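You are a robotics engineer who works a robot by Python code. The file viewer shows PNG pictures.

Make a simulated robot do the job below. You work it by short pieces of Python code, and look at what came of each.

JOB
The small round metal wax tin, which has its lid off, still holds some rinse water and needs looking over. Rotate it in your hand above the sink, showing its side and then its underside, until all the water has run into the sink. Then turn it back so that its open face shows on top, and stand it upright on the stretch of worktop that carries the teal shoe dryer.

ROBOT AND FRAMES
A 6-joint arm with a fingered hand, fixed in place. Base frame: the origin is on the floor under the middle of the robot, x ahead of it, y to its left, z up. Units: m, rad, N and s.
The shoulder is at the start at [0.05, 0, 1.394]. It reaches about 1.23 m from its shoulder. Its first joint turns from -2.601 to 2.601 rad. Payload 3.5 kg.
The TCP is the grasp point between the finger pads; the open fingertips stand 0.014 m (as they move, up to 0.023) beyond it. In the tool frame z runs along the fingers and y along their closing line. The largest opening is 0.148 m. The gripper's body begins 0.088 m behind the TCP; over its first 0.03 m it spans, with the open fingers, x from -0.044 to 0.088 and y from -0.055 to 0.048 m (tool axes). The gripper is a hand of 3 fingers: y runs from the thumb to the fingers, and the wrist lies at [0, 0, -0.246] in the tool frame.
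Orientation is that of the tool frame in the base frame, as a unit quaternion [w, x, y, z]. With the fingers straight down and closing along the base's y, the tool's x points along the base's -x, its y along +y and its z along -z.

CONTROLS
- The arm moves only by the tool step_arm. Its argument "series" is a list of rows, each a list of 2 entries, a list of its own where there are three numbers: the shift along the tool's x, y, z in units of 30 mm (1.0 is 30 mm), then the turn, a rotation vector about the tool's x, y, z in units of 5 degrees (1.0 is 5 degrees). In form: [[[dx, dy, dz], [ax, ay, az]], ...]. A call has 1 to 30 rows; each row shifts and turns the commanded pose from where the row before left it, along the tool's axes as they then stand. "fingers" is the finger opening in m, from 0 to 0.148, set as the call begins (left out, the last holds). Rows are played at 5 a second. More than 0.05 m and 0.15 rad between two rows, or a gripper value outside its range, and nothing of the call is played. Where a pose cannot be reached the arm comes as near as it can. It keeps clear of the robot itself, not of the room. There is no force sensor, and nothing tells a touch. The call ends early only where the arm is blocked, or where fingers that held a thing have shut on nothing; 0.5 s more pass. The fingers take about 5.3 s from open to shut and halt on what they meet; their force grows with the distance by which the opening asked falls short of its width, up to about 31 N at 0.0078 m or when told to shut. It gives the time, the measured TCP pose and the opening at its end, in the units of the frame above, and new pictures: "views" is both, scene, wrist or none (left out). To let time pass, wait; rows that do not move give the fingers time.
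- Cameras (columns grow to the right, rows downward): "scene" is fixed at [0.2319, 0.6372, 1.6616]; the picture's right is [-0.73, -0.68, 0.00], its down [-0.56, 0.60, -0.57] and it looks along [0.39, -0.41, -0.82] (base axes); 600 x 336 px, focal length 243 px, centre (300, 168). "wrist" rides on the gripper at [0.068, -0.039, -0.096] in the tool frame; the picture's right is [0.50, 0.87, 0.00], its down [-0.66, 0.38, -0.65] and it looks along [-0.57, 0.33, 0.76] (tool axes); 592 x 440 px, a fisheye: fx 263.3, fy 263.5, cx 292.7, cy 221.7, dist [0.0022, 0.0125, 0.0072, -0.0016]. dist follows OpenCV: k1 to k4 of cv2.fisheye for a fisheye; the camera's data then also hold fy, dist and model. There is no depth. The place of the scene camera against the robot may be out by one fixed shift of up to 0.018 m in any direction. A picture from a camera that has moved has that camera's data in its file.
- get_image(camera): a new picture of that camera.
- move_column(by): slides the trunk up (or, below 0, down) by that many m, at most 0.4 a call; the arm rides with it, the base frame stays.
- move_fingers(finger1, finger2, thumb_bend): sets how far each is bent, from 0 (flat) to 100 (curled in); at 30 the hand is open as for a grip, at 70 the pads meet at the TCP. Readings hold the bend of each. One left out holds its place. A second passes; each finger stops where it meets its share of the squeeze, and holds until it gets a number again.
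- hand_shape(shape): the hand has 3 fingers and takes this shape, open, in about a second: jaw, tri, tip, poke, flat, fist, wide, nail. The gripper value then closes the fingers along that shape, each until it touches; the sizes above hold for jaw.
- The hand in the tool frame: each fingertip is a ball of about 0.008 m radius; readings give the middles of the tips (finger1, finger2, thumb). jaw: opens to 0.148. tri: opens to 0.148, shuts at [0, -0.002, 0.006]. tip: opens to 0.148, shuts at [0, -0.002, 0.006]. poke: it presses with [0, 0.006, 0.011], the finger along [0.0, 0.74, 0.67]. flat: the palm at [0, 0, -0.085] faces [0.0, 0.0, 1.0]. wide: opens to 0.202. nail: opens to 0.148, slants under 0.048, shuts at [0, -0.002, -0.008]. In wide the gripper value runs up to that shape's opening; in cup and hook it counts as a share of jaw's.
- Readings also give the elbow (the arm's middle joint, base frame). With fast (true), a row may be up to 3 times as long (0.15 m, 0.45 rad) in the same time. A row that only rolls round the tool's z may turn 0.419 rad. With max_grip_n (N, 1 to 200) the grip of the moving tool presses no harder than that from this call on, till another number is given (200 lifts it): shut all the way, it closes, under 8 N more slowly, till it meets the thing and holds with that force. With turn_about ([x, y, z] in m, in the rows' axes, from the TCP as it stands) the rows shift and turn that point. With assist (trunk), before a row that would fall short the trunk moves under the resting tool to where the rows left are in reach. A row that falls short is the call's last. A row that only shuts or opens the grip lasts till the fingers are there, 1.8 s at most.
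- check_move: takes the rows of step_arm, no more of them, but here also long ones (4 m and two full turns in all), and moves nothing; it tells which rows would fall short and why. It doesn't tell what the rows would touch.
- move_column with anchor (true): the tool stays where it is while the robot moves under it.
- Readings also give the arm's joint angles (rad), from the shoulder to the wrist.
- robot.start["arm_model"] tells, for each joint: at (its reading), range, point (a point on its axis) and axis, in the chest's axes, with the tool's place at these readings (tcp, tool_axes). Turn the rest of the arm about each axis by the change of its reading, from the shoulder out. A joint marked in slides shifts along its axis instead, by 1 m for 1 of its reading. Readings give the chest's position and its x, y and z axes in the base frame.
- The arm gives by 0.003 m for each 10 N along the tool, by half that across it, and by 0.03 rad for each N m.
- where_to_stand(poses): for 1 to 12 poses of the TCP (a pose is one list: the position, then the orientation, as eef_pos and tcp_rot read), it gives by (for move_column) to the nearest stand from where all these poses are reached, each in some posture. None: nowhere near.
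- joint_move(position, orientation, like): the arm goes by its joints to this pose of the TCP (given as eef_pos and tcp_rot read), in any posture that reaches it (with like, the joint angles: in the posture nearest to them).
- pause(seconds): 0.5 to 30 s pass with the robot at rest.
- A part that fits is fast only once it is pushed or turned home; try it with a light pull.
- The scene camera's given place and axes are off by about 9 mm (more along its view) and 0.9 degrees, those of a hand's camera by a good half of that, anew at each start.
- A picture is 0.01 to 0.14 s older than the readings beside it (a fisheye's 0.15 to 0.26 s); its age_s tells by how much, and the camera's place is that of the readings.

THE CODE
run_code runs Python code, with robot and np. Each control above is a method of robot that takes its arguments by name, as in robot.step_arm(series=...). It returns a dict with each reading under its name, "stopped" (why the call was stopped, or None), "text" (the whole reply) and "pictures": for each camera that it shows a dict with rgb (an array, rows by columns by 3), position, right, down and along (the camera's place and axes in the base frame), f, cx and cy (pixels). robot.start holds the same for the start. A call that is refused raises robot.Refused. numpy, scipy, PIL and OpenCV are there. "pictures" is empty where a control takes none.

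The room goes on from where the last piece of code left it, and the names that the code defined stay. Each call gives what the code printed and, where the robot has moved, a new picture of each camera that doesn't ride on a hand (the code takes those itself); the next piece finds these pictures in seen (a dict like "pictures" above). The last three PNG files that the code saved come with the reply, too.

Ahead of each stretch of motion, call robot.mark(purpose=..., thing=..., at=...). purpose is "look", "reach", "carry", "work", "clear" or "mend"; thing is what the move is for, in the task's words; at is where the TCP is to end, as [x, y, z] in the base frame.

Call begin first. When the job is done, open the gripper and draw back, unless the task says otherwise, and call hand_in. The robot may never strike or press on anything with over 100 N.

Request:
begin()

```text
The code runs in /workdir/runs/start0.
t: 0.0
eef_pos: [0.6309, -0.0981, 1.1475]
tcp_rot: [0.0, 0.0, 1.0, 0.0]
width: 0.1479
shape: jaw
bend: [30.0, 30.0, 30.0]
fingertips: [[0.0708, 0.0402, 0.0056], [-0.0712, 0.0411, 0.0068], [0.0006, -0.0817, 0.0061]]
joint angles: [0.168, 0.0, 0.082, 0.065, 0.0, -1.571, -1.738]
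elbow: [0.5286, -0.0799, 1.3959]
trunk travel left (down, up): [-0.909, 0.061]
chest position: [-0.0005, -0.0003, 1.3929]
chest axes: [[1.0, -0.0004, 0.0], [0.0004, 1.0, 0.0], [0.0, 0.0, 1.0]]
at 0 s; pictures: scene
```

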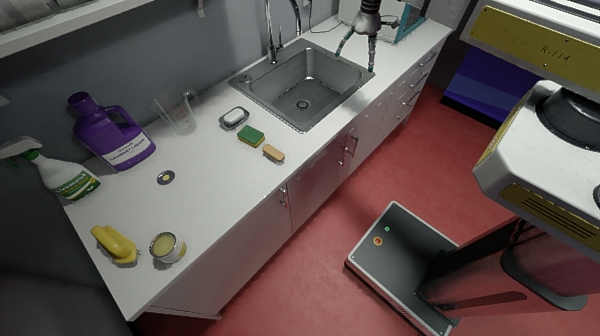

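```python
from PIL import Image
import json
print(robot.start.keys())
print(robot.start['text'])
print(robot.start['arm_model'])
s=robot.get_image(camera='scene'); w=robot.get_image(camera='wrist')
print(s.keys())
for k,p in list(s['pictures'].items())+list(w['pictures'].items()):
    print(k,{a:b for a,b in p.items() if a!='rgb'})
S=s['pictures']['scene'];W=w['pictures']['wrist']
Image.fromarray(S['rgb']).resize((1800,1008),Image.LANCZOS).save('s.png')
Image.fromarray(W['rgb']).resize((1184,880),Image.LANCZOS).save('w.png')
```

```text
dict_keys(['stopped', 'text', 't', 'eef_pos', 'tcp_rot', 'width', 'shape', 'bend', 'fingertips', 'joint angles', 'elbow', 'trunk travel left (down, up)', 'chest position', 'chest axes', 'pictures', 'arm_model'])
t: 0.0
eef_pos: [0.6309, -0.0981, 1.1475]
tcp_rot: [0.0, 0.0, 1.0, 0.0]
width: 0.1479
shape: jaw
bend: [30.0, 30.0, 30.0]
fingertips: [[0.0708, 0.0402, 0.0056], [-0.0712, 0.0411, 0.0068], [0.0006, -0.0817, 0.0061]]
joint angles: [0.168, 0.0, 0.082, 0.065, 0.0, -1.571, -1.738]
elbow: [0.5286, -0.0799, 1.3959]
trunk travel left (down, up): [-0.909, 0.061]
chest position: [-0.0005, -0.0003, 1.3929]
chest axes: [[1.0, -0.0004, 0.0], [0.0004, 1.0, 0.0], [0.0, 0.0, 1.0]]
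{'at': [0.16755, 0.0, 0.08273, 0.06545, -0.00017, -1.5708, -1.738], 'range': [[-2.56563, 2.56563], [0.0, 0.0], [0.0, 0.27925], [0.0, 0.27925], [-2.86234, 2.86234], [-2.00713, 2.00713], [-3.00197, 3.00197]], 'point': [[0.05, 0.0, -0.1099], [0.05, 0.0, 0.0001], [0.4471, -0.0672, 0.0001], [0.5313, -0.0814, 0.0001], [0.5313, -0.0814, 0.0001], [0.6299, -0.0981, 0.0001], [0.6299, -0.0981, -0.0649]], 'axis': [[0.0, 0.0, -1.0], [0.0, 0.0, 0.0], [0.986, -0.1667, 0.0], [0.986, -0.1667, 0.0], [0.986, -0.1667, 0.0], [-0.1667, -0.986, 0.0001], [0.0, -0.0001, -1.0]], 'slides': [False, False, True, True, False, False, False], 'tcp': [0.6299, -0.0981, -0.2456], 'tool_axes': [[-1.0, 0.0004, 0.0], [0.0004, 1.0, -0.0001], [0.0, -0.0001, -1.0]]}
dict_keys(['stopped', 'text', 'taken', 'pictures'])
scene {'position': array([0.2319, 0.6372, 1.6616]), 'right': array([-0.7316, -0.6818,  0.    ]), 'down': array([-0.5619,  0.6029, -0.5663]), 'along': array([ 0.3861, -0.4143, -0.8242]), 'f': 243.1, 'cx': 300.0, 'cy': 168.0, 'age_s': 0.03}
wrist {'position': array([ 0.5629, -0.1367,  1.2442]), 'right': array([-4.994e-01,  8.663e-01,  7.000e-04]), 'down': array([0.6554, 0.3773, 0.6543]), 'along': array([ 0.5666,  0.3273, -0.7562]), 'f': 263.3, 'cx': 292.7, 'cy': 221.7, 'fy': 263.5, 'dist': array([ 0.0022,  0.0125,  0.0072, -0.0016]), 'model': 'fisheye', 'age_s': 0.241}
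at 0 s; pictures: s.png, w.png
```

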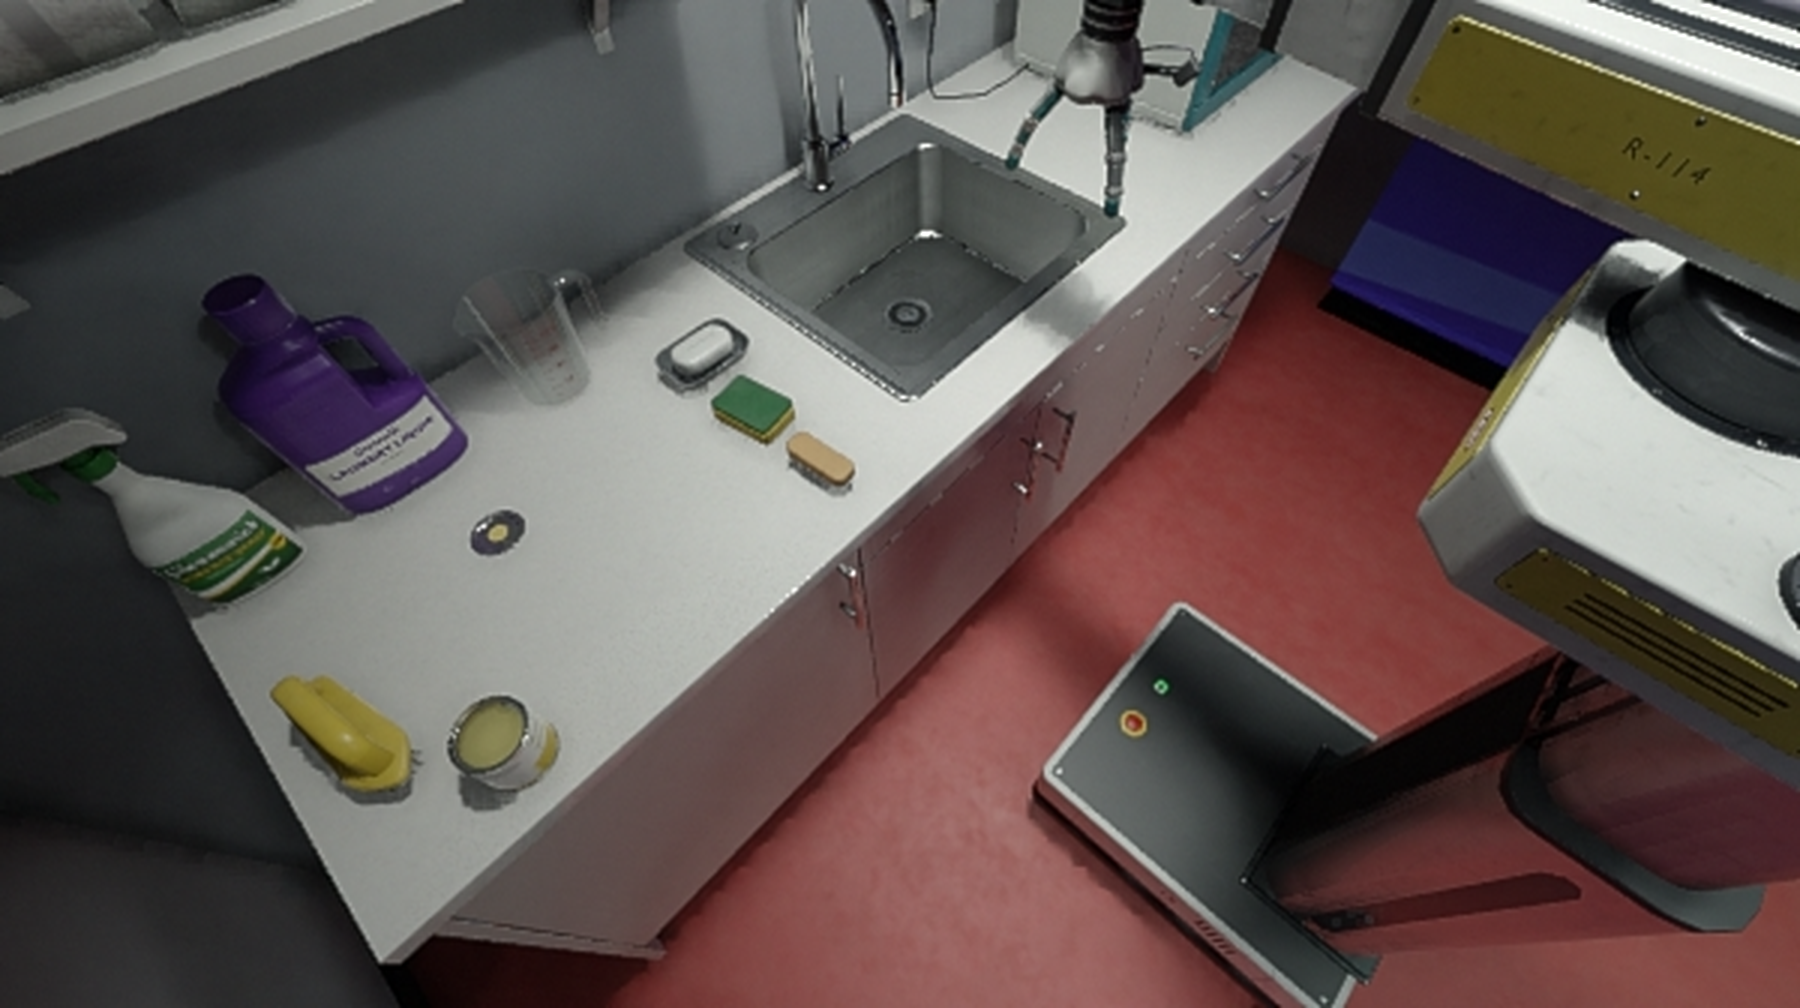

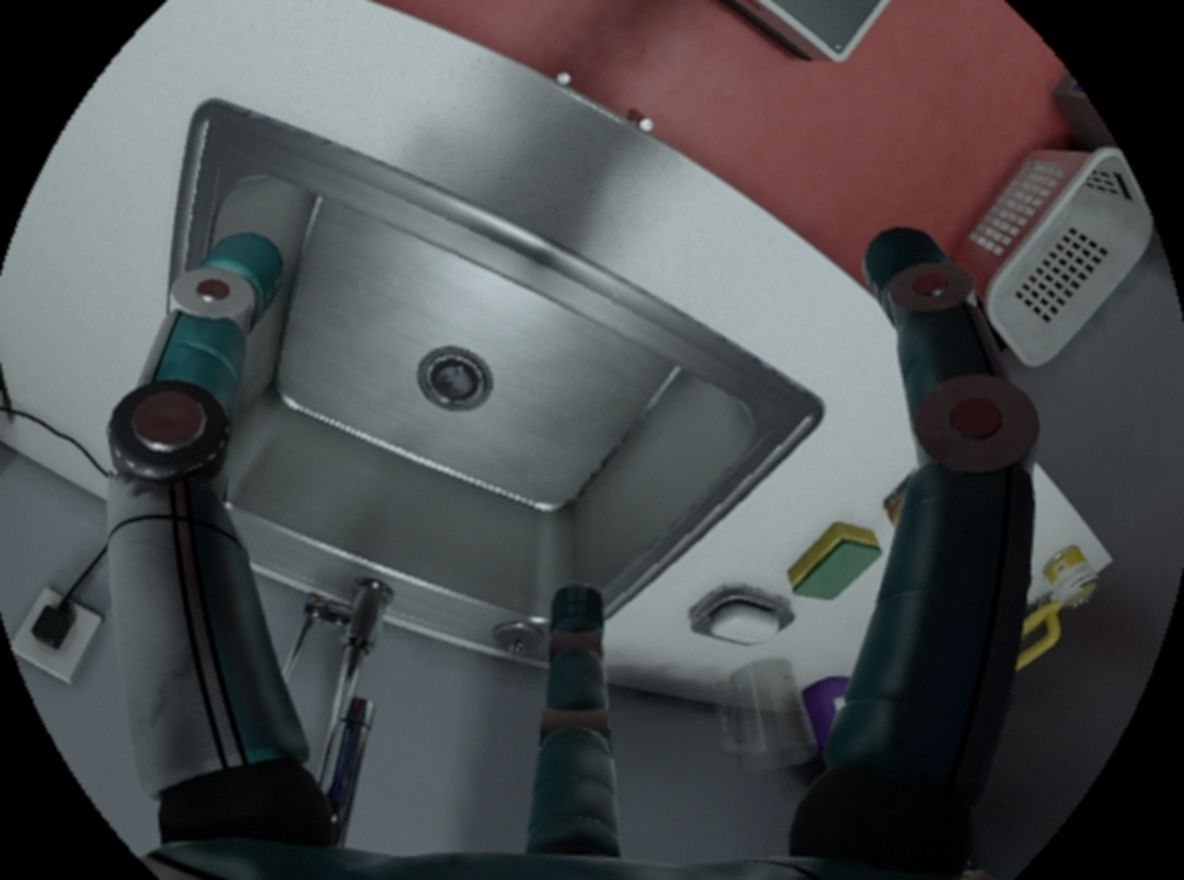

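```python
import cv2
from scipy.spatial.transform import Rotation as Rot
def ray(P,u,v):
    if P.get('model')=='fisheye':
        K=np.array([[P['f'],0,P['cx']],[0,P['fy'],P['cy']],[0,0,1]])
        xd=(u-P['cx'])/P['f']; yd=(v-P['cy'])/P['fy']; td=np.hypot(xd,yd); k=P['dist']; t=td
        for _ in range(30):
            t=t-(t*(1+k[0]*t**2+k[1]*t**4+k[2]*t**6+k[3]*t**8)-td)/(1+3*k[0]*t**2+5*k[1]*t**4+7*k[2]*t**6+9*k[3]*t**8)
        d=np.array([xd/td*np.sin(t),yd/td*np.sin(t),np.cos(t)])
    else:
        d=np.array([(u-P['cx'])/P['f'],(v-P['cy'])/P['f'],1])
    r=d[0]*P['right']+d[1]*P['down']+d[2]*P['along']
    return np.array(P['position']),r/np.linalg.norm(r)
def proj(P,X):
    d=np.array(X)-P['position']; x,y,z=d@P['right'],d@P['down'],d@P['along']
    if P.get('model')=='fisheye':
        r=np.hypot(x,y); t=np.arctan2(r,z);k=P['dist']; td=t*(1+k[0]*t**2+k[1]*t**4+k[2]*t**6+k[3]*t**8)
        return np.stack([P['cx']+P['f']*td*x/r,P['cy']+P['fy']*td*y/r],-1)
    return np.stack([P['cx']+P['f']*x/z,P['cy']+P['f']*y/z],-1)
def tri(*rs):
    A=np.zeros((3,3));b=np.zeros(3)
    for o,d in rs:
        M=np.eye(3)-np.outer(d,d);A+=M;b+=M@o
    X=np.linalg.solve(A,b)
    return X,[float(np.linalg.norm(np.cross(X-o,d))) for o,d in rs]
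def onz(P,u,v,z):
    o,d=ray(P,u,v);return o+d*(z-o[2])/d[2]
def crop(P,u0,v0,u1,v1,k,name):
    im=Image.fromarray(P['rgb'][v0:v1,u0:u1]).resize(((u1-u0)*k,(v1-v0)*k),Image.BICUBIC);im.save(name);return im
np.set_printoptions(precision=4,suppress=True)
def s3(u,v):return ((u+.5)/3-.5,(v+.5)/3-.5)
def w2(u,v):return ((u+.5)/2-.5,(v+.5)/2-.5)
pairs={'drain':((906,315),(455,378)),'sinkFL':((905,401),(825,408)),'sinkFR':((1127,222),(205,98)),'plug':((737,235),(520,635)),'tapbase':((820,187),(373,592)),'sponge':((752,403),(838,570)),'corner':((385,962),(1112,560)),'soap':((702,347),(745,622))}
for k,(a,b) in pairs.items():
    print(k,*tri(ray(S,*s3(*a)),ray(W,*w2(*b))))
crop(S,130,215,210,285,14,'a.png');crop(S,320,0,470,90,8,'b.png');crop(W,500,250,570,330,12,'c.png')
```

```text
drain [ 0.9046 -0.1045  0.7863] [0.007594676036448866, 0.007594676036448949]
sinkFL [0.6758 0.1454 0.9347] [0.006906695780870032, 0.006906695780869862]
sinkFR [ 0.6455 -0.3052  0.9989] [0.00017367914253610717, 0.00017367914253610698]
plug [1.1044 0.0789 0.9434] [0.009088032527195773, 0.009088032527196137]
tapbase [ 1.1087 -0.1042  0.9434] [0.006264377127770706, 0.006264377127770611]
sponge [0.8024 0.3007 0.9602] [0.005955669324368429, 0.0059556693243686554]
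corner [0.5762 0.915  0.9278] [0.000930779963410364, 0.0009307799634105605]
soap [0.9293 0.2813 0.9587] [0.008083454118873073, 0.008083454118872678]
at 0 s; pictures: a.png, b.png, c.png
```

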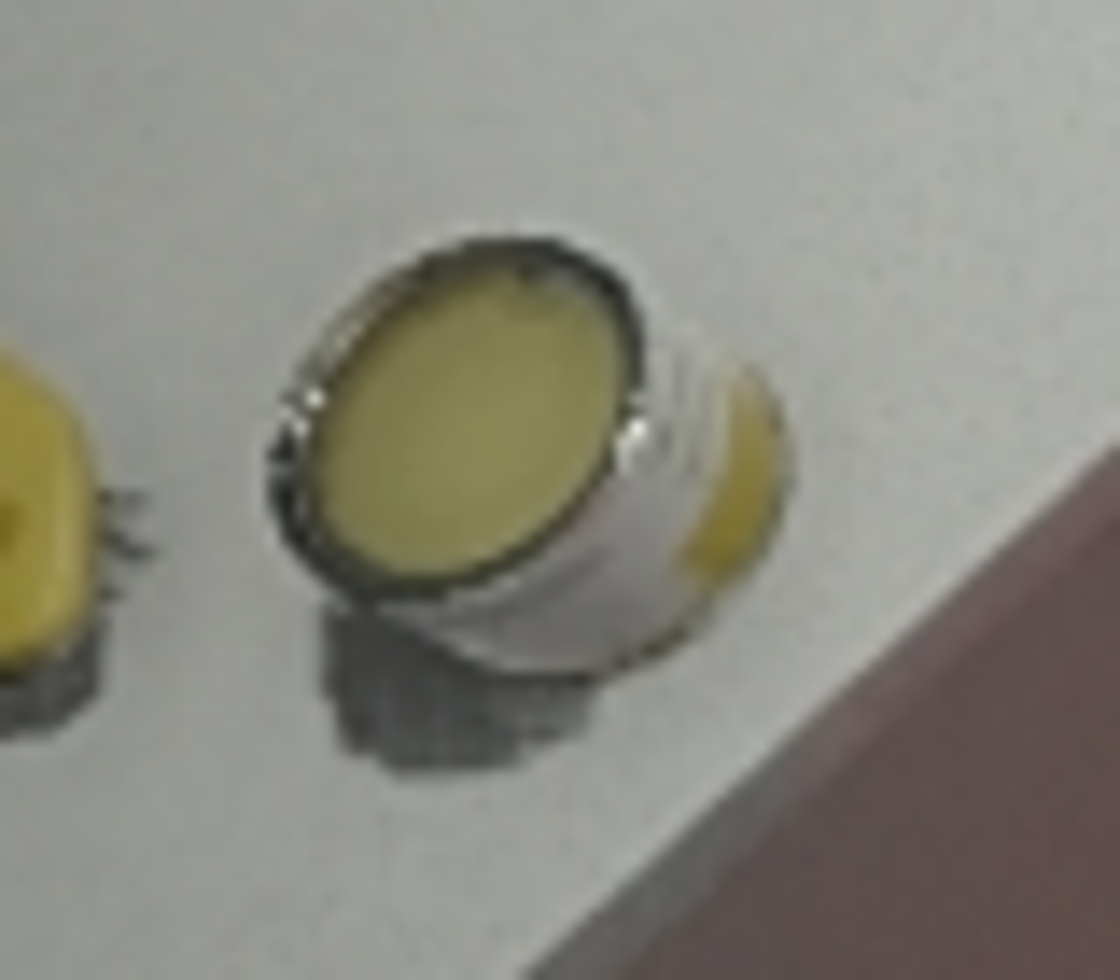

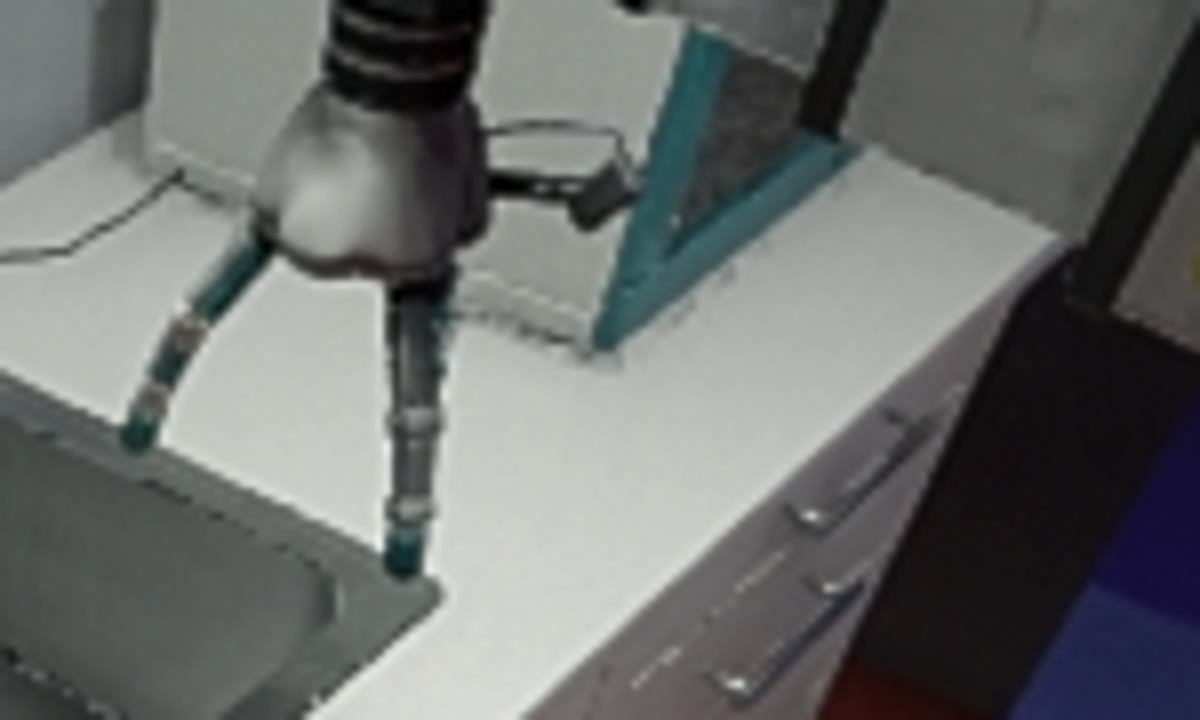

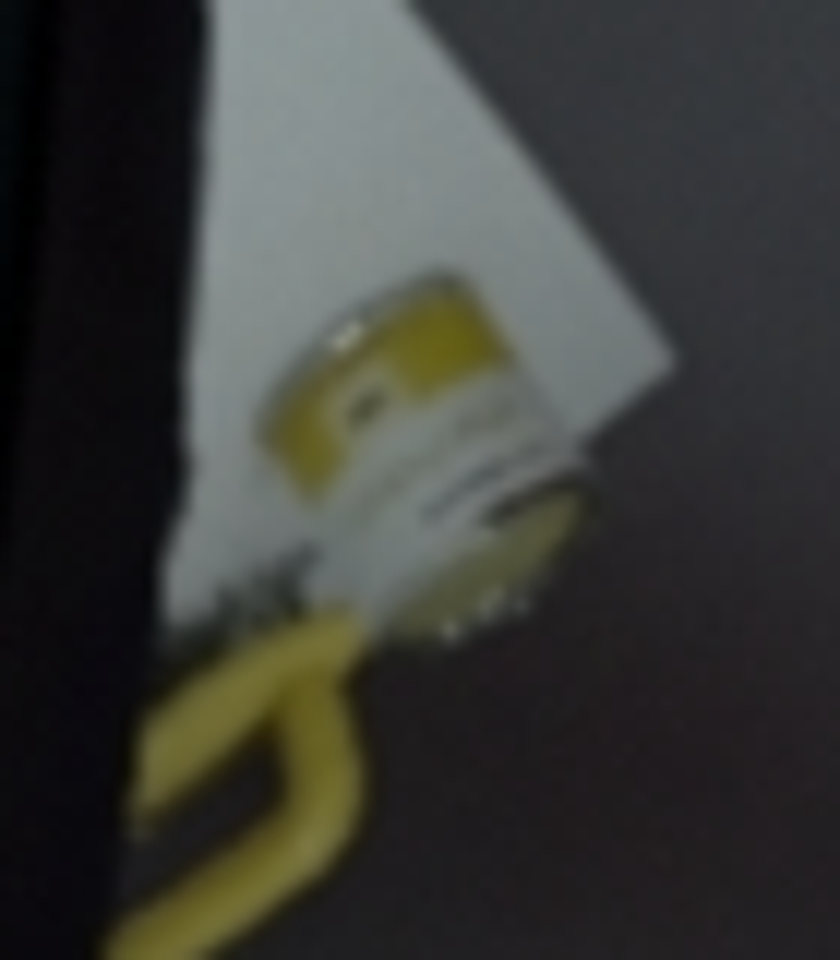

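```python
acc=[robot.get_image(camera='scene')['pictures']['scene']['rgb'].astype(float) for _ in range(8)]
S['rgb']=np.clip(np.mean(acc,0),0,255).astype(np.uint8)
crop(S,145,160,187,195,24,'a.png');crop(S,210,60,310,175,9,'b.png')
for k,p in {'disc':(165.5,177),'can_bot':(170,250),'brush':(114,246),'dryerC':(395,43.5),'FR':(452,29.5),'sinkFR':(375,74),'sinkFL':(301,133),'sinkBL':(228,82),'sinkBR':(301,38),'corner':(128,320)}.items():
    print(k,onz(S,*p,0.935))
print(proj(W,onz(S,165.5,177,.935)))
crop(W,330,200,580,420,5,'c.png')
```

```text
disc [0.8939 0.6245 0.935 ]
can_bot [0.6526 0.7472 0.935 ]
brush [0.7849 0.8545 0.935 ]
dryerC [ 0.7596 -0.7087  0.935 ]
FR [ 0.5923 -1.0781  0.935 ]
sinkFR [ 0.6853 -0.3926  0.935 ]
sinkFL [0.6859 0.1442 0.935 ]
sinkBL [1.1655 0.1415 0.935 ]
sinkBR [ 1.1846 -0.3934  0.935 ]
corner [0.5725 0.9117 0.935 ]
[453.5179 320.0624]
at 0 s; pictures: a.png, b.png, c.png
```

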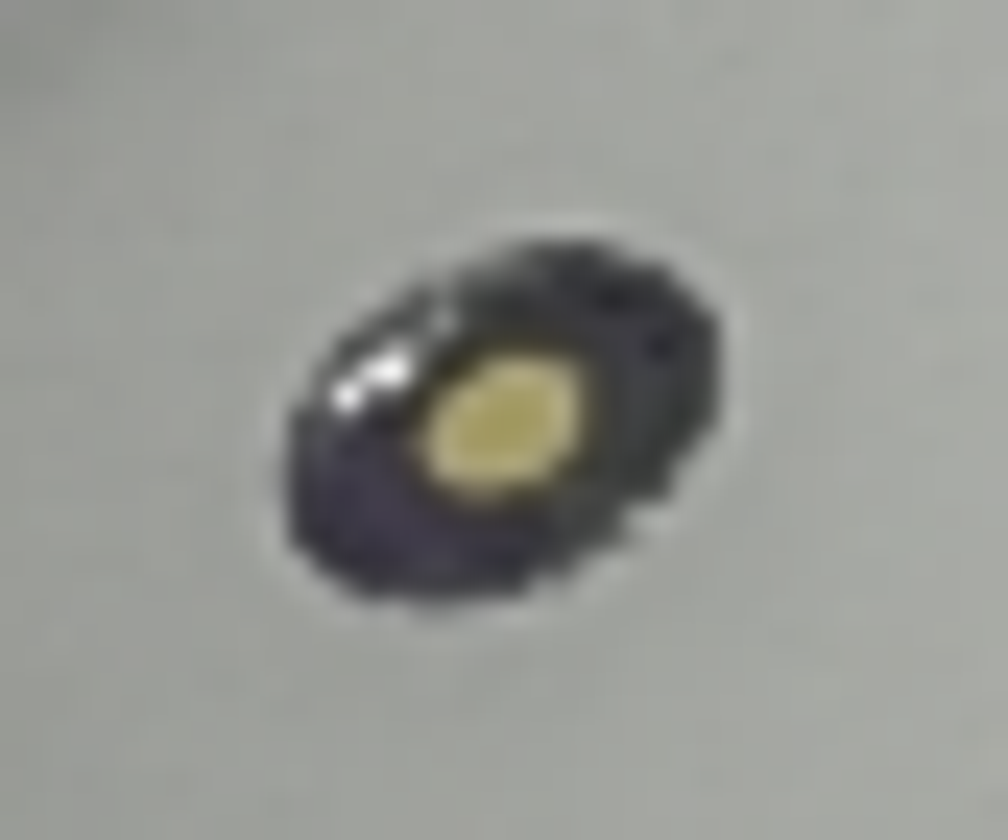

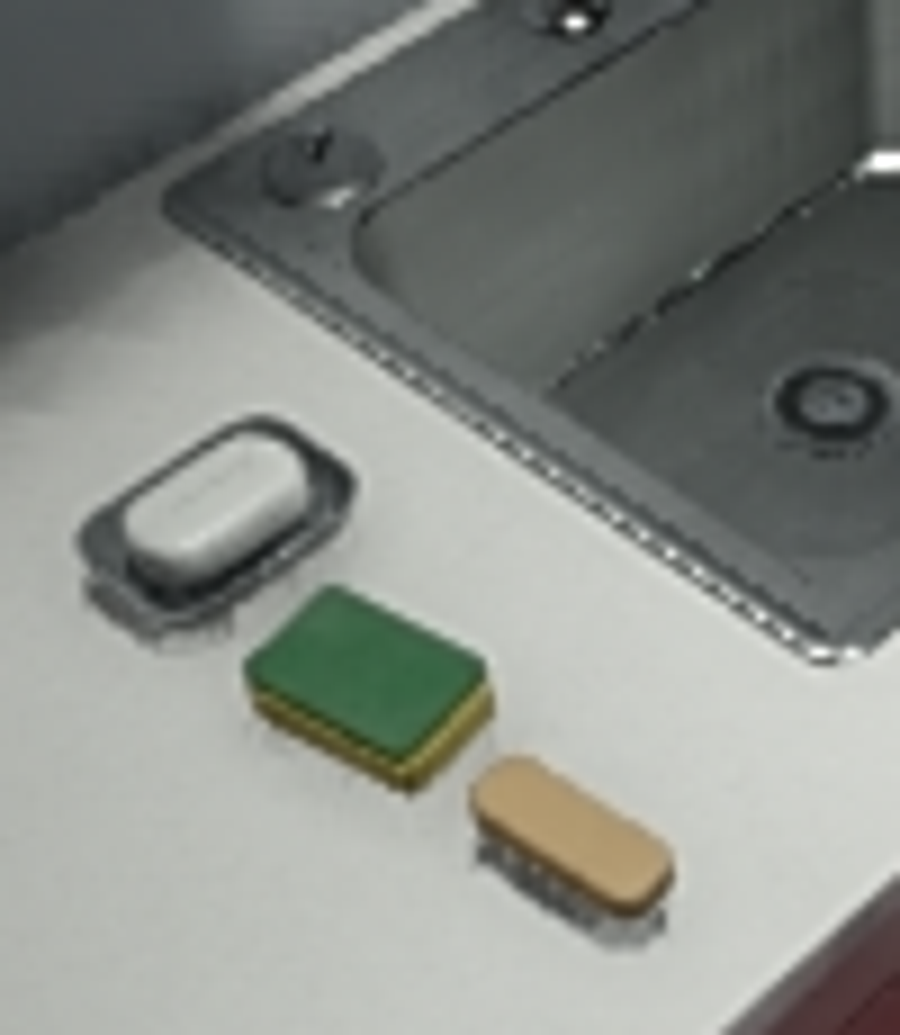

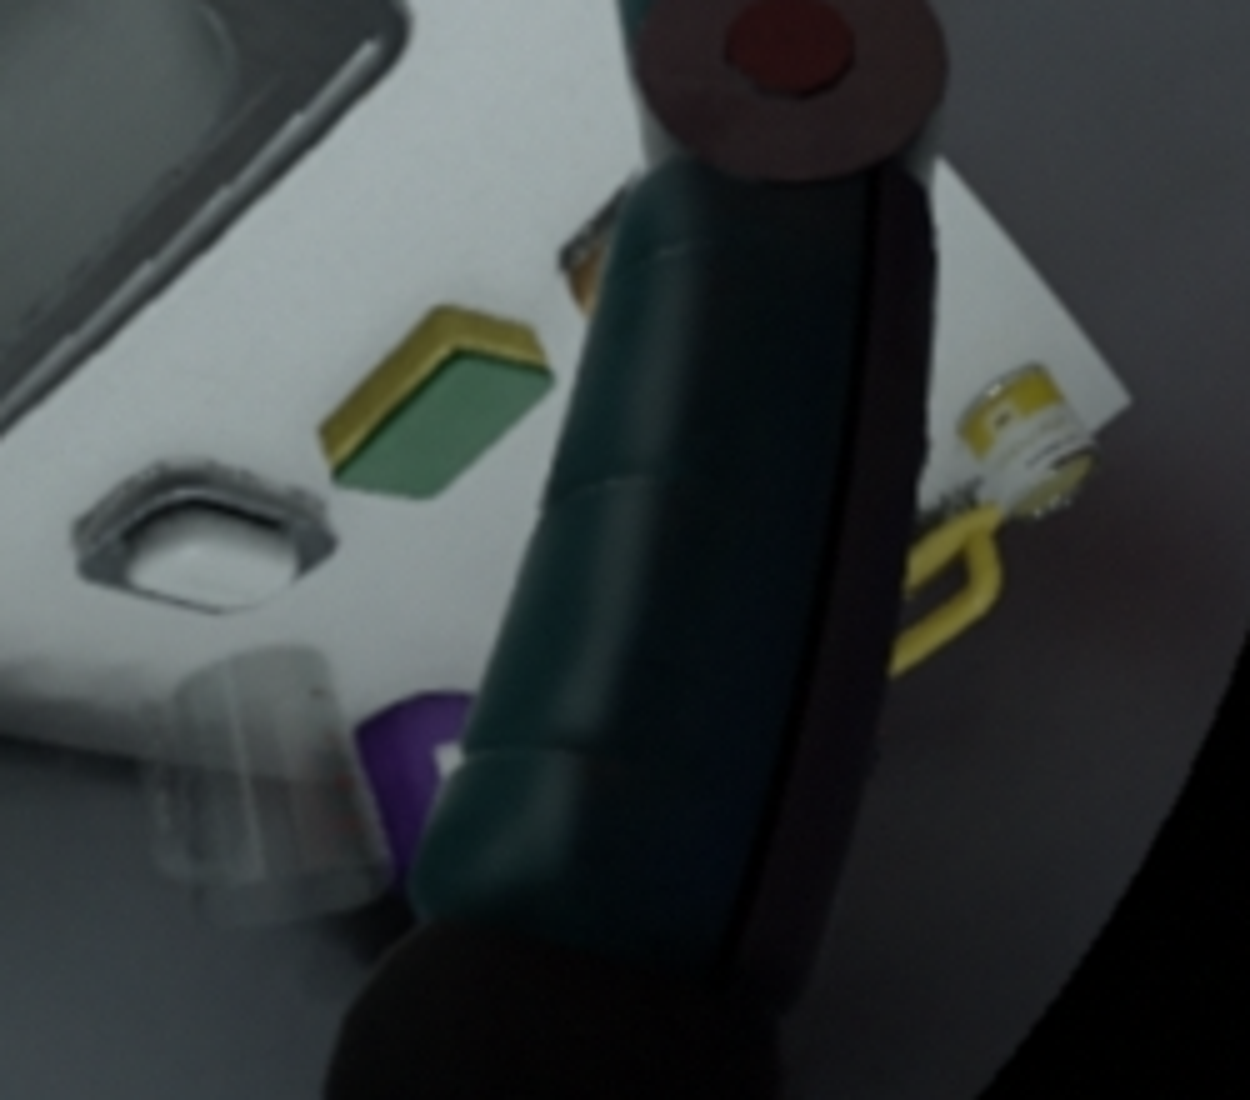

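```python
print('spout',*tri(ray(S,*s3(897,103)),ray(W,*w2(362,703))))
print('lever top',*tri(ray(S,*s3(841,76)),ray(W,*w2(285,680))))
print('tin top',*tri(ray(S,130+457/14-.5,215+422/14-.5),ray(W,500+490/12-.5,250+555/12-.5)))
for rows in ([[[0,0,4],[0,0,0]]],[[[0,0,1],[0,0,0]]]*10,[[[0,10,0],[0,0,0]]],[[[0,0,0],[0,-18,0]]]):
    r=robot.check_move(series=rows);print(r['text']);print('--')
print(robot.where_to_stand(poses=[[0.65,0.75,0.98,0,0,1,0]])['text'])
print(robot.where_to_stand(poses=[[0.65,0.75,0.98,0,0,1,0],[0.65,0.75,1.1,0,0,1,0]])['text'])
```

```text
spout [ 0.9311 -0.1052  1.1372] [0.01140270503548109, 0.011402705035481225]
lever top [ 1.1147 -0.1715  1.086 ] [0.016336273442521636, 0.016336273442521174]
tin top [0.6435 0.7449 0.9922] [0.004182326095117948, 0.004182326095118114]
would fall short: row 1 (row 1: the arm can't take that pose from this posture; short by 0.12 m and 0.0 rad; no clear posture reaches the last pose from here; with assist the robot looks for a place from which the rows are in reach)
fingertips at the last pose, as now bent (base frame): [[0.559, -0.057, 1.022], [0.701, -0.057, 1.022], [0.63, -0.18, 1.022]]
--
would fall short: row 1, 2, 3, 4, 5, 6, 7, 8, 9, 10 (row 1: the arm can't take that pose from this posture; short by 0.03 m and 0.0 rad; the last pose is in reach with the trunk moved by -0.3 m; with assist the robot looks for a place from which the rows are in reach)
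fingertips at the last pose, as now bent (base frame): [[0.559, -0.057, 0.842], [0.701, -0.057, 0.842], [0.63, -0.18, 0.842]]
--
every row is in reach
fingertips at the last pose, as now bent (base frame): [[0.559, 0.243, 1.142], [0.701, 0.243, 1.142], [0.63, 0.12, 1.142]]
--
would fall short: row 1 (row 1: the arm can't take that pose from this posture; short by 0.002 m and 1.431 rad; no clear posture reaches the last pose from here; with assist the robot looks for a place from which the rows are in reach)
fingertips at the last pose, as now bent (base frame): [[0.636, -0.057, 1.077], [0.636, -0.057, 1.219], [0.636, -0.18, 1.148]]
--
by: None
by: None
at 0 s; pictures: scene
```

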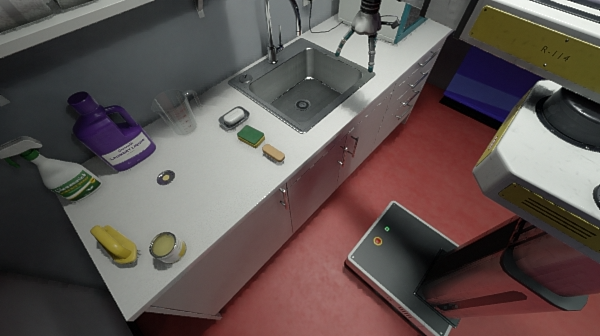

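```python
ZT=0.935
for k,p in {'basinFL_w':(760,425),'basinFR_w':(235,170),'basinF_w':(520,278),'basinL_w':(680,525),'basinB_w':(400,572),'edge_w':(600,110),'sinkFR_w':(205,98),'sinkFL_w':(825,408)}.items(): print(k,onz(W,*w2(*p),ZT))
for k,p in {'basinF':(1000,305),'basinL':(820,325),'basinR':(1010,178),'basinB':(835,197),'brushnear':(412,770),'brushnear2':(385,790),'nail':(820,460)}.items(): print(k,onz(S,*s3(*p),ZT if 'basin' in k else ZT+0.03))
print('wall/floor',onz(W,*w2(1075,145),0),onz(S,*s3(400,990),0))
def Rq(q): return Rot.from_quat([q[1],q[2],q[3],q[0]])
R0=Rq([0,0,1,0])
def RX(d): return Rot.from_euler('x',d,degrees=True)
def RZ(d): return Rot.from_euler('z',d,degrees=True)
LW=0.2457
def rows_from(p,R,poses):
    rows=[]
    for p2,R2 in poses:
        rows.append([(R.inv().apply(p2-p)/0.03).tolist(),((R.inv()*R2).as_rotvec(degrees=True)/5).tolist()]);p,R=p2,R2
    return rows
def state(r): 
    p=np.array(r['eef_pos']);R=Rq(r['tcp_rot']);return p,R,p-R.apply([0,0,LW])
def prof(n,ramp):
    v=np.ones(n)
    for i in range(ramp):
        a=0.5-0.5*np.cos(np.pi*(i+0.7)/(ramp+0.4)); v[i]=min(v[i],a); v[n-1-i]=min(v[n-1-i],a)
    return np.cumsum(v)/v.sum()
def wpath(r,wxy,R2,n,ramp):
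    p,R,w=state(r); w2_=np.array([wxy[0],wxy[1],w[2]]); rv=(R2*R.inv()).as_rotvec(); out=[]
    for s in prof(n,ramp):
        Rs=Rot.from_rotvec(rv*s)*R; out.append((w+(w2_-w)*s+Rs.apply([0,0,LW]),Rs))
    return rows_from(p,R,out),out
RG=RX(-9)*RZ(-60)*R0
tin=np.array([0.644,0.745])
wxy=tin-RG.apply([0,0,LW])[:2]
rows,out=wpath(robot.start,wxy,RG,22,4)
print(out[-1][0],max(np.linalg.norm(x[0])*.03 for x in rows))
print(robot.check_move(series=rows)['text'])
```

```text
basinFL_w [0.7098 0.1052 0.935 ]
basinFR_w [ 0.7059 -0.3134  0.935 ]
basinF_w [ 0.6958 -0.1077  0.935 ]
basinL_w [0.8366 0.1208 0.935 ]
basinB_w [ 1.0496 -0.0844  0.935 ]
edge_w [ 0.5808 -0.1172  0.935 ]
sinkFR_w [ 0.6668 -0.3492  0.935 ]
sinkFL_w [0.6686 0.1413 0.935 ]
basinF [ 0.7108 -0.093   0.935 ]
basinL [0.8753 0.1198 0.935 ]
basinR [ 0.9055 -0.3649  0.935 ]
basinB [ 1.0884 -0.1169  0.935 ]
brushnear [0.6867 0.8143 0.965 ]
brushnear2 [0.6877 0.8395 0.965 ]
nail [0.675  0.3055 0.965 ]
wall/floor [-0.1717  1.0461  0.    ] [0.9445 1.2668 0.    ]
[0.644  0.745  1.1505] 0.04691463413118812
every row is in reach
fingertips at the last pose, as now bent (base frame): [[0.644, 0.825, 1.132], [0.715, 0.703, 1.151], [0.573, 0.704, 1.151]]
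at 0 s; pictures: scene
```

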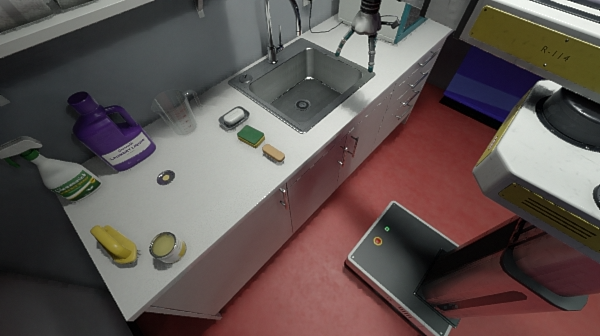

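```python
robot.mark(purpose='reach',thing='wax tin',at=[0.644,0.745,0.975])
r=robot.step_arm(series=rows,fingers=0.11)
print(r['text'])
def grab(cam,n=4):
    Ps=[robot.get_image(camera=cam)['pictures'][cam] for _ in range(n+1)][1:]
    P=dict(Ps[-1]);P['rgb']=np.clip(np.mean([p['rgb'].astype(float) for p in Ps],0),0,255).astype(np.uint8);return P
W1=grab('wrist');S1=grab('scene')
crop(W1,0,0,592,440,2,'w.png');crop(S1,0,0,600,336,2,'s.png')
```

```text
t: 4.7
eef_pos: [0.6418, 0.7461, 1.1498]
tcp_rot: [0.04, 0.498, 0.864, -0.068]
width: 0.1064
shape: jaw
bend: [40.0, 40.0, 42.0]
fingertips: [[0.0558, 0.0307, 0.0062], [-0.0554, 0.0313, 0.006], [0.0002, -0.0631, 0.0058]]
joint angles: [-0.923, 0.0, 0.278, 0.265, -0.094, -1.696, 0.391]
elbow: [0.5842, 0.7005, 1.391]
joints allow a turn about the tool's z of: [2.618, -3.316]
trunk travel left (down, up): [-0.909, 0.061]
chest position: [-0.0004, 0.0001, 1.3929]
chest axes: [[1.0, 0.0, -0.0001], [0.0, 1.0, -0.0003], [0.0001, 0.0003, 1.0]]
at 5 s; pictures: scene, w.png, s.png
```

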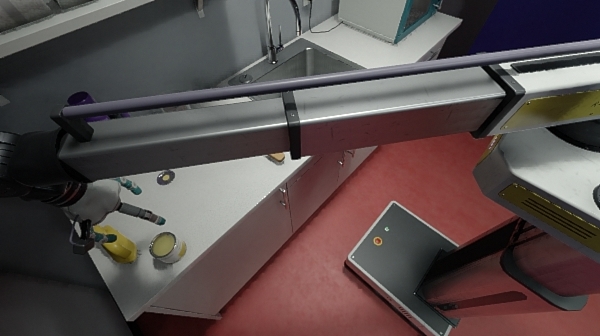

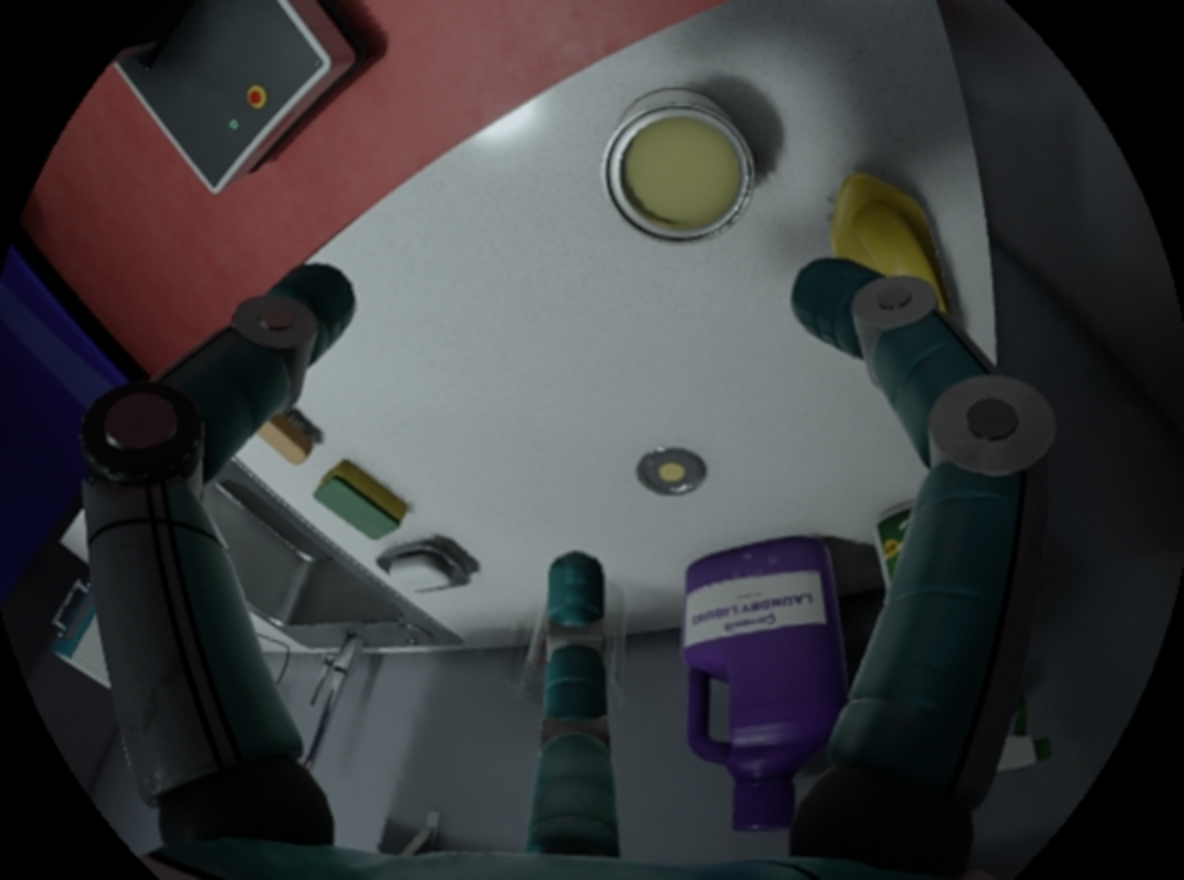

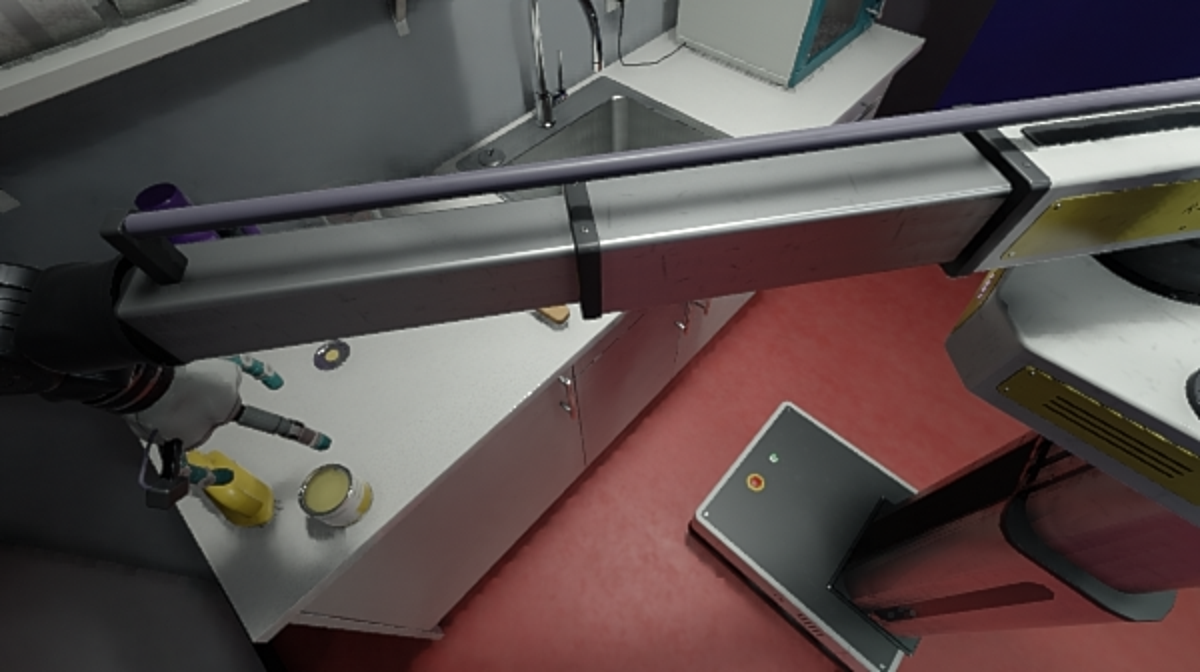

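```python
r1=r
crop(W1,290,35,400,130,10,'a.png')
im=crop(S1,60,165,200,275,9,'b.png')
p,R,w=state(r1)
tips=p+R.apply(np.array(r1['fingertips']))
print(tips)
print('scene',(proj(S1,tips)-[60,165]+.5)*9-.5)
print('wrist',(proj(W1,tips)+.5)*2-.5)
print(W1['position'],W1['along'])
crop(S1,290,0,480,80,7,'c.png')
```

```text
[[0.6404 0.808  1.1337]
 [0.6967 0.7133 1.149 ]
 [0.5871 0.7141 1.1489]]
scene [[423.5175 753.5017]
 [660.6674 318.7515]
 [869.402  599.3246]]
wrist [[824.3953 297.4883]
 [582.6229 565.2297]
 [344.7126 302.8676]]
[0.5739 0.8003 1.2398] [ 0.5669 -0.4398 -0.6966]
at 5 s; pictures: a.png, b.png, c.png
```

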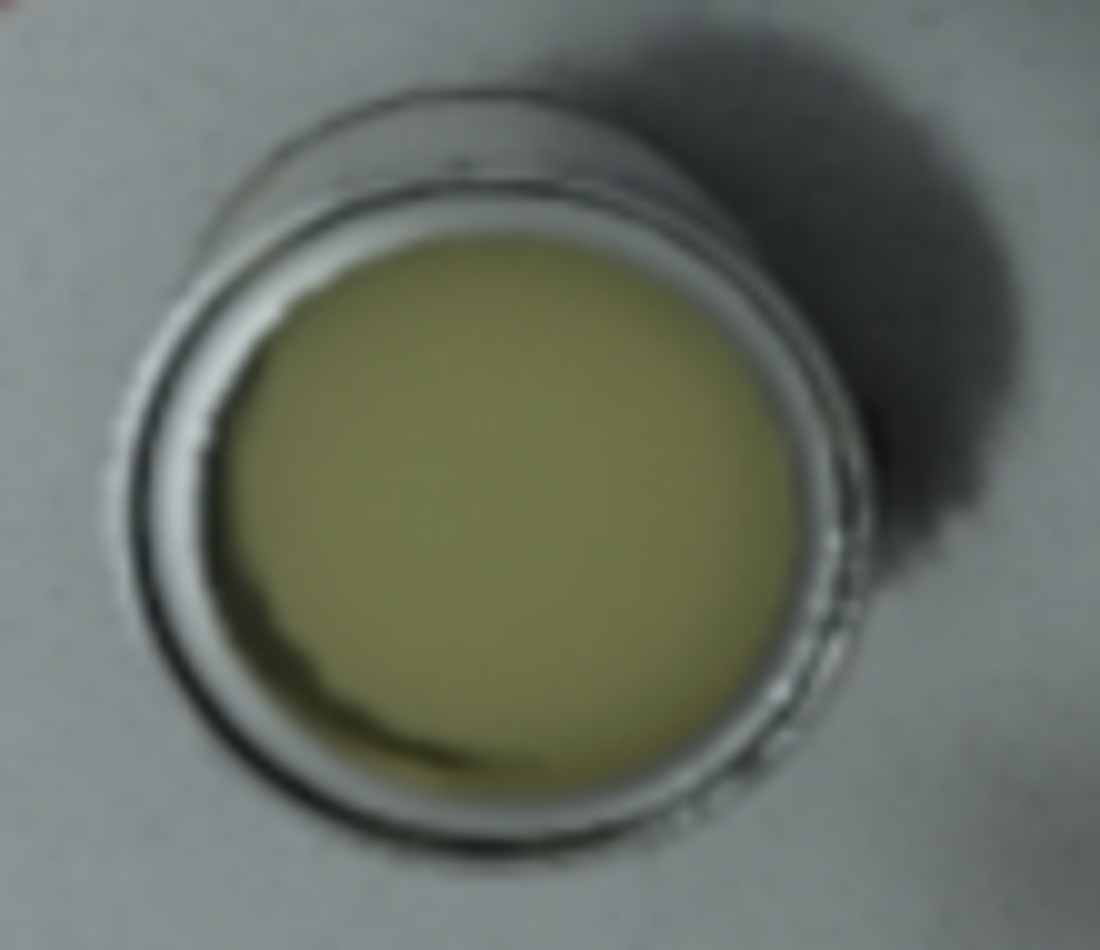

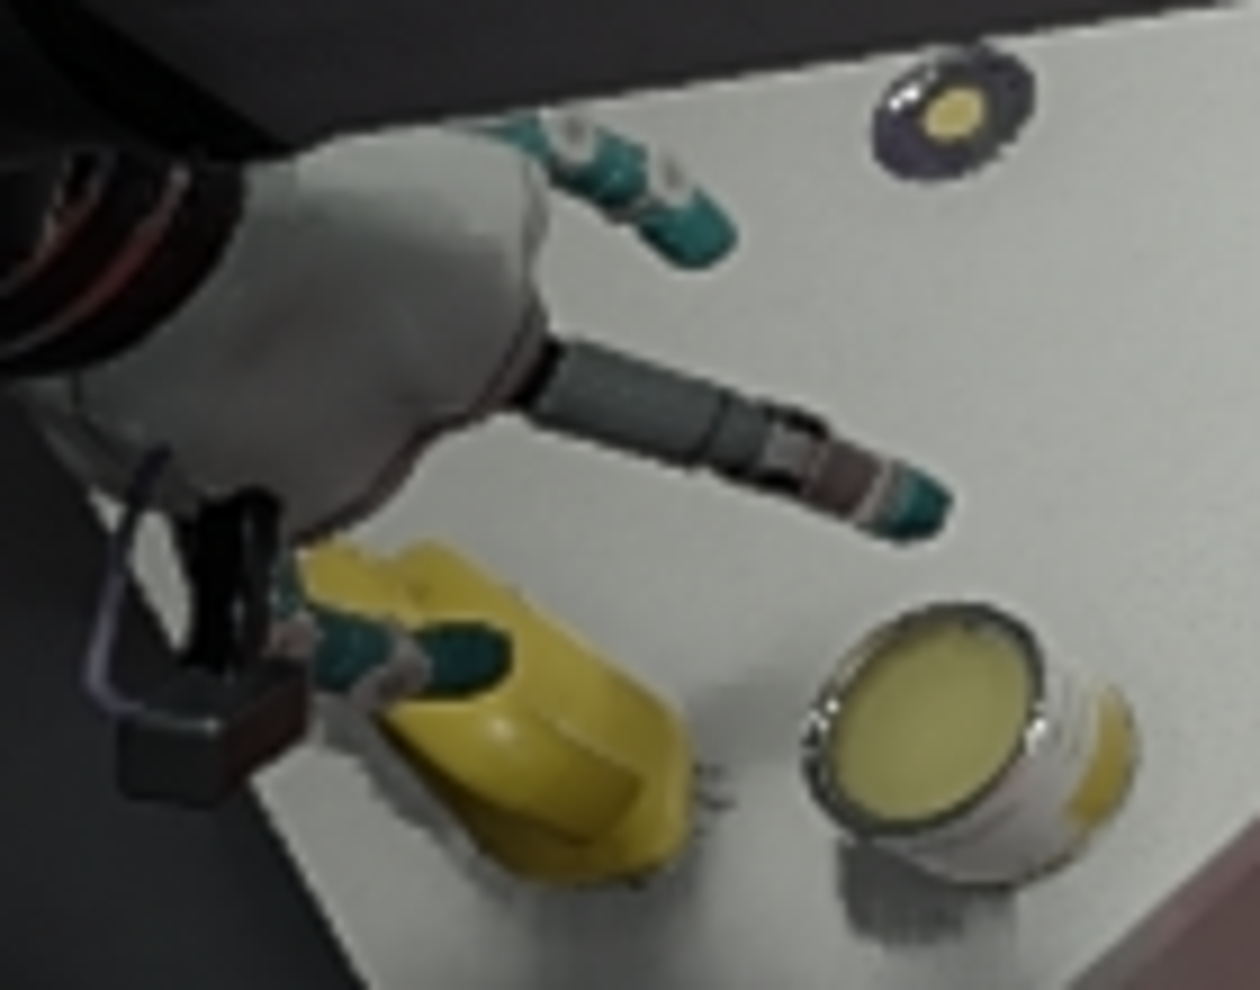

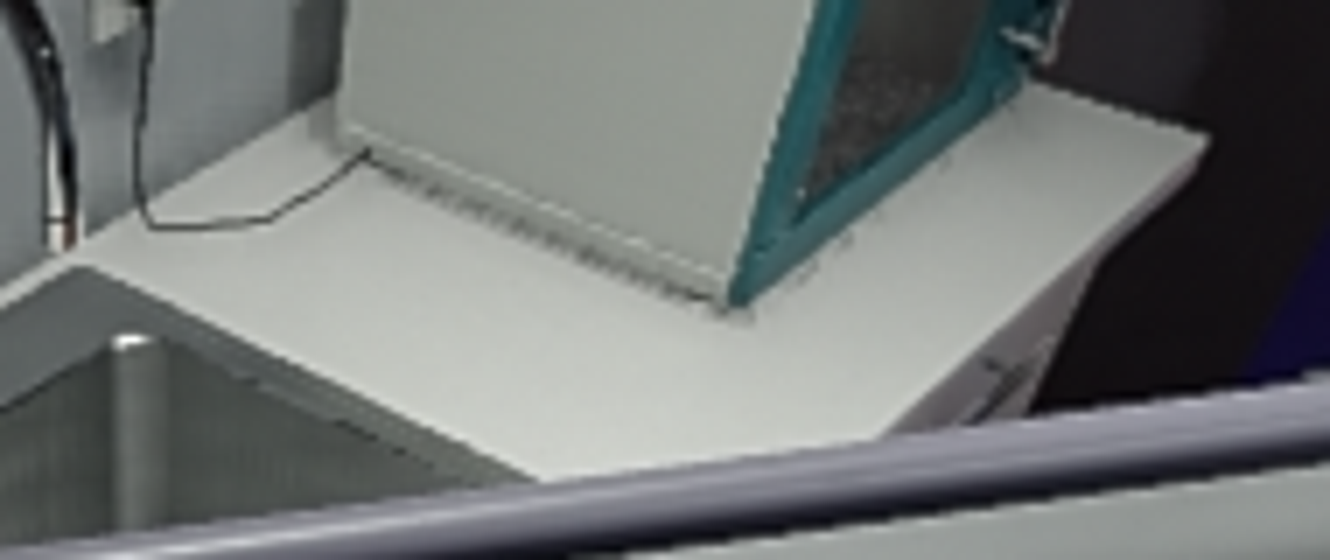

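```python
from PIL import ImageDraw
def sheet(items,name,half=14,k=12,cols=4,gamma=0.7):
    n=len(items);sz=2*half*k;im=Image.new('RGB',(cols*sz,((n+cols-1)//cols)*sz))
    for i,(lab,P,(u,v)) in enumerate(items):
        M=np.array([[1/k,0,u-(sz/2-.5)/k],[0,1/k,v-(sz/2-.5)/k]])
        a=cv2.warpAffine(P['rgb'],M,(sz,sz),flags=cv2.INTER_CUBIC|cv2.WARP_INVERSE_MAP)
        t=Image.fromarray((255*(a/255)**gamma).astype(np.uint8));d=ImageDraw.Draw(t);c=sz/2
        d.line([c-8,c,c+8,c],fill='red');d.line([c,c-8,c,c+8],fill='red');d.text((4,4),lab,fill='yellow');d.rectangle([0,0,sz-1,sz-1],outline='black')
        im.paste(t,((i%cols)*sz,(i//cols)*sz))
    im.save(name)
def b9(u,v): return (60+(u+.5)/9-.5,165+(v+.5)/9-.5)
cams={'S':S,'S1':S1,'W':W,'W1':W1}
obs={('estop','S'):s3(1133,723),('estop','W1'):w2(256,97),('green','S'):s3(1161,686),('green','W1'):w2(234,124),
('lid','S'):b9(952,113),('lid','W1'):w2(672,471),('drain','S'):s3(906,315),('drain','W'):w2(455,378),
('sponge','S'):s3(752,403),('sponge','W'):w2(838,570),('sponge','W1'):w2(358,507),('corner','S'):s3(385,962),
('corner','W'):w2(1112,560),('plug','S'):s3(737,236),('plug','W'):w2(520,635),('nail','S'):s3(820,456),
('nail','W1'):w2(284,438),('spout','S'):s3(897,104),('spout','W'):w2(362,703),('sinkFL','S'):s3(905,401),('sinkFL','W'):w2(825,408),
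('sinkFR','W'):w2(205,99),('sinkFR','S'):s3(1126,222),('soap','S'):s3(702,343),('soap','W'):w2(745,627),('soap','W1'):w2(419,576)}
it=[(f'{a} {b}',cams[b],uv) for (a,b),uv in obs.items()]
sheet(it[:16],'a.png',half=14,k=10);sheet(it[16:],'b.png',half=14,k=10)
tipobs={('W1',0):w2(832,297),('W1',1):w2(576,580),('W1',2):w2(316,303),('W',0):w2(899,264),('W',1):w2(577,610),('W',2):w2(246,269),
('S1',0):b9(475,657),('S1',1):b9(700,233),('S1',2):b9(912,505),('S',0):s3(1111,208),('S',1):s3(1012,161)}
sheet([(str(k),cams[k[0]],uv) for k,uv in tipobs.items()],'c.png',half=28,k=6,cols=3,gamma=.5)
```

```text
at 5 s; pictures: a.png, b.png, c.png
```

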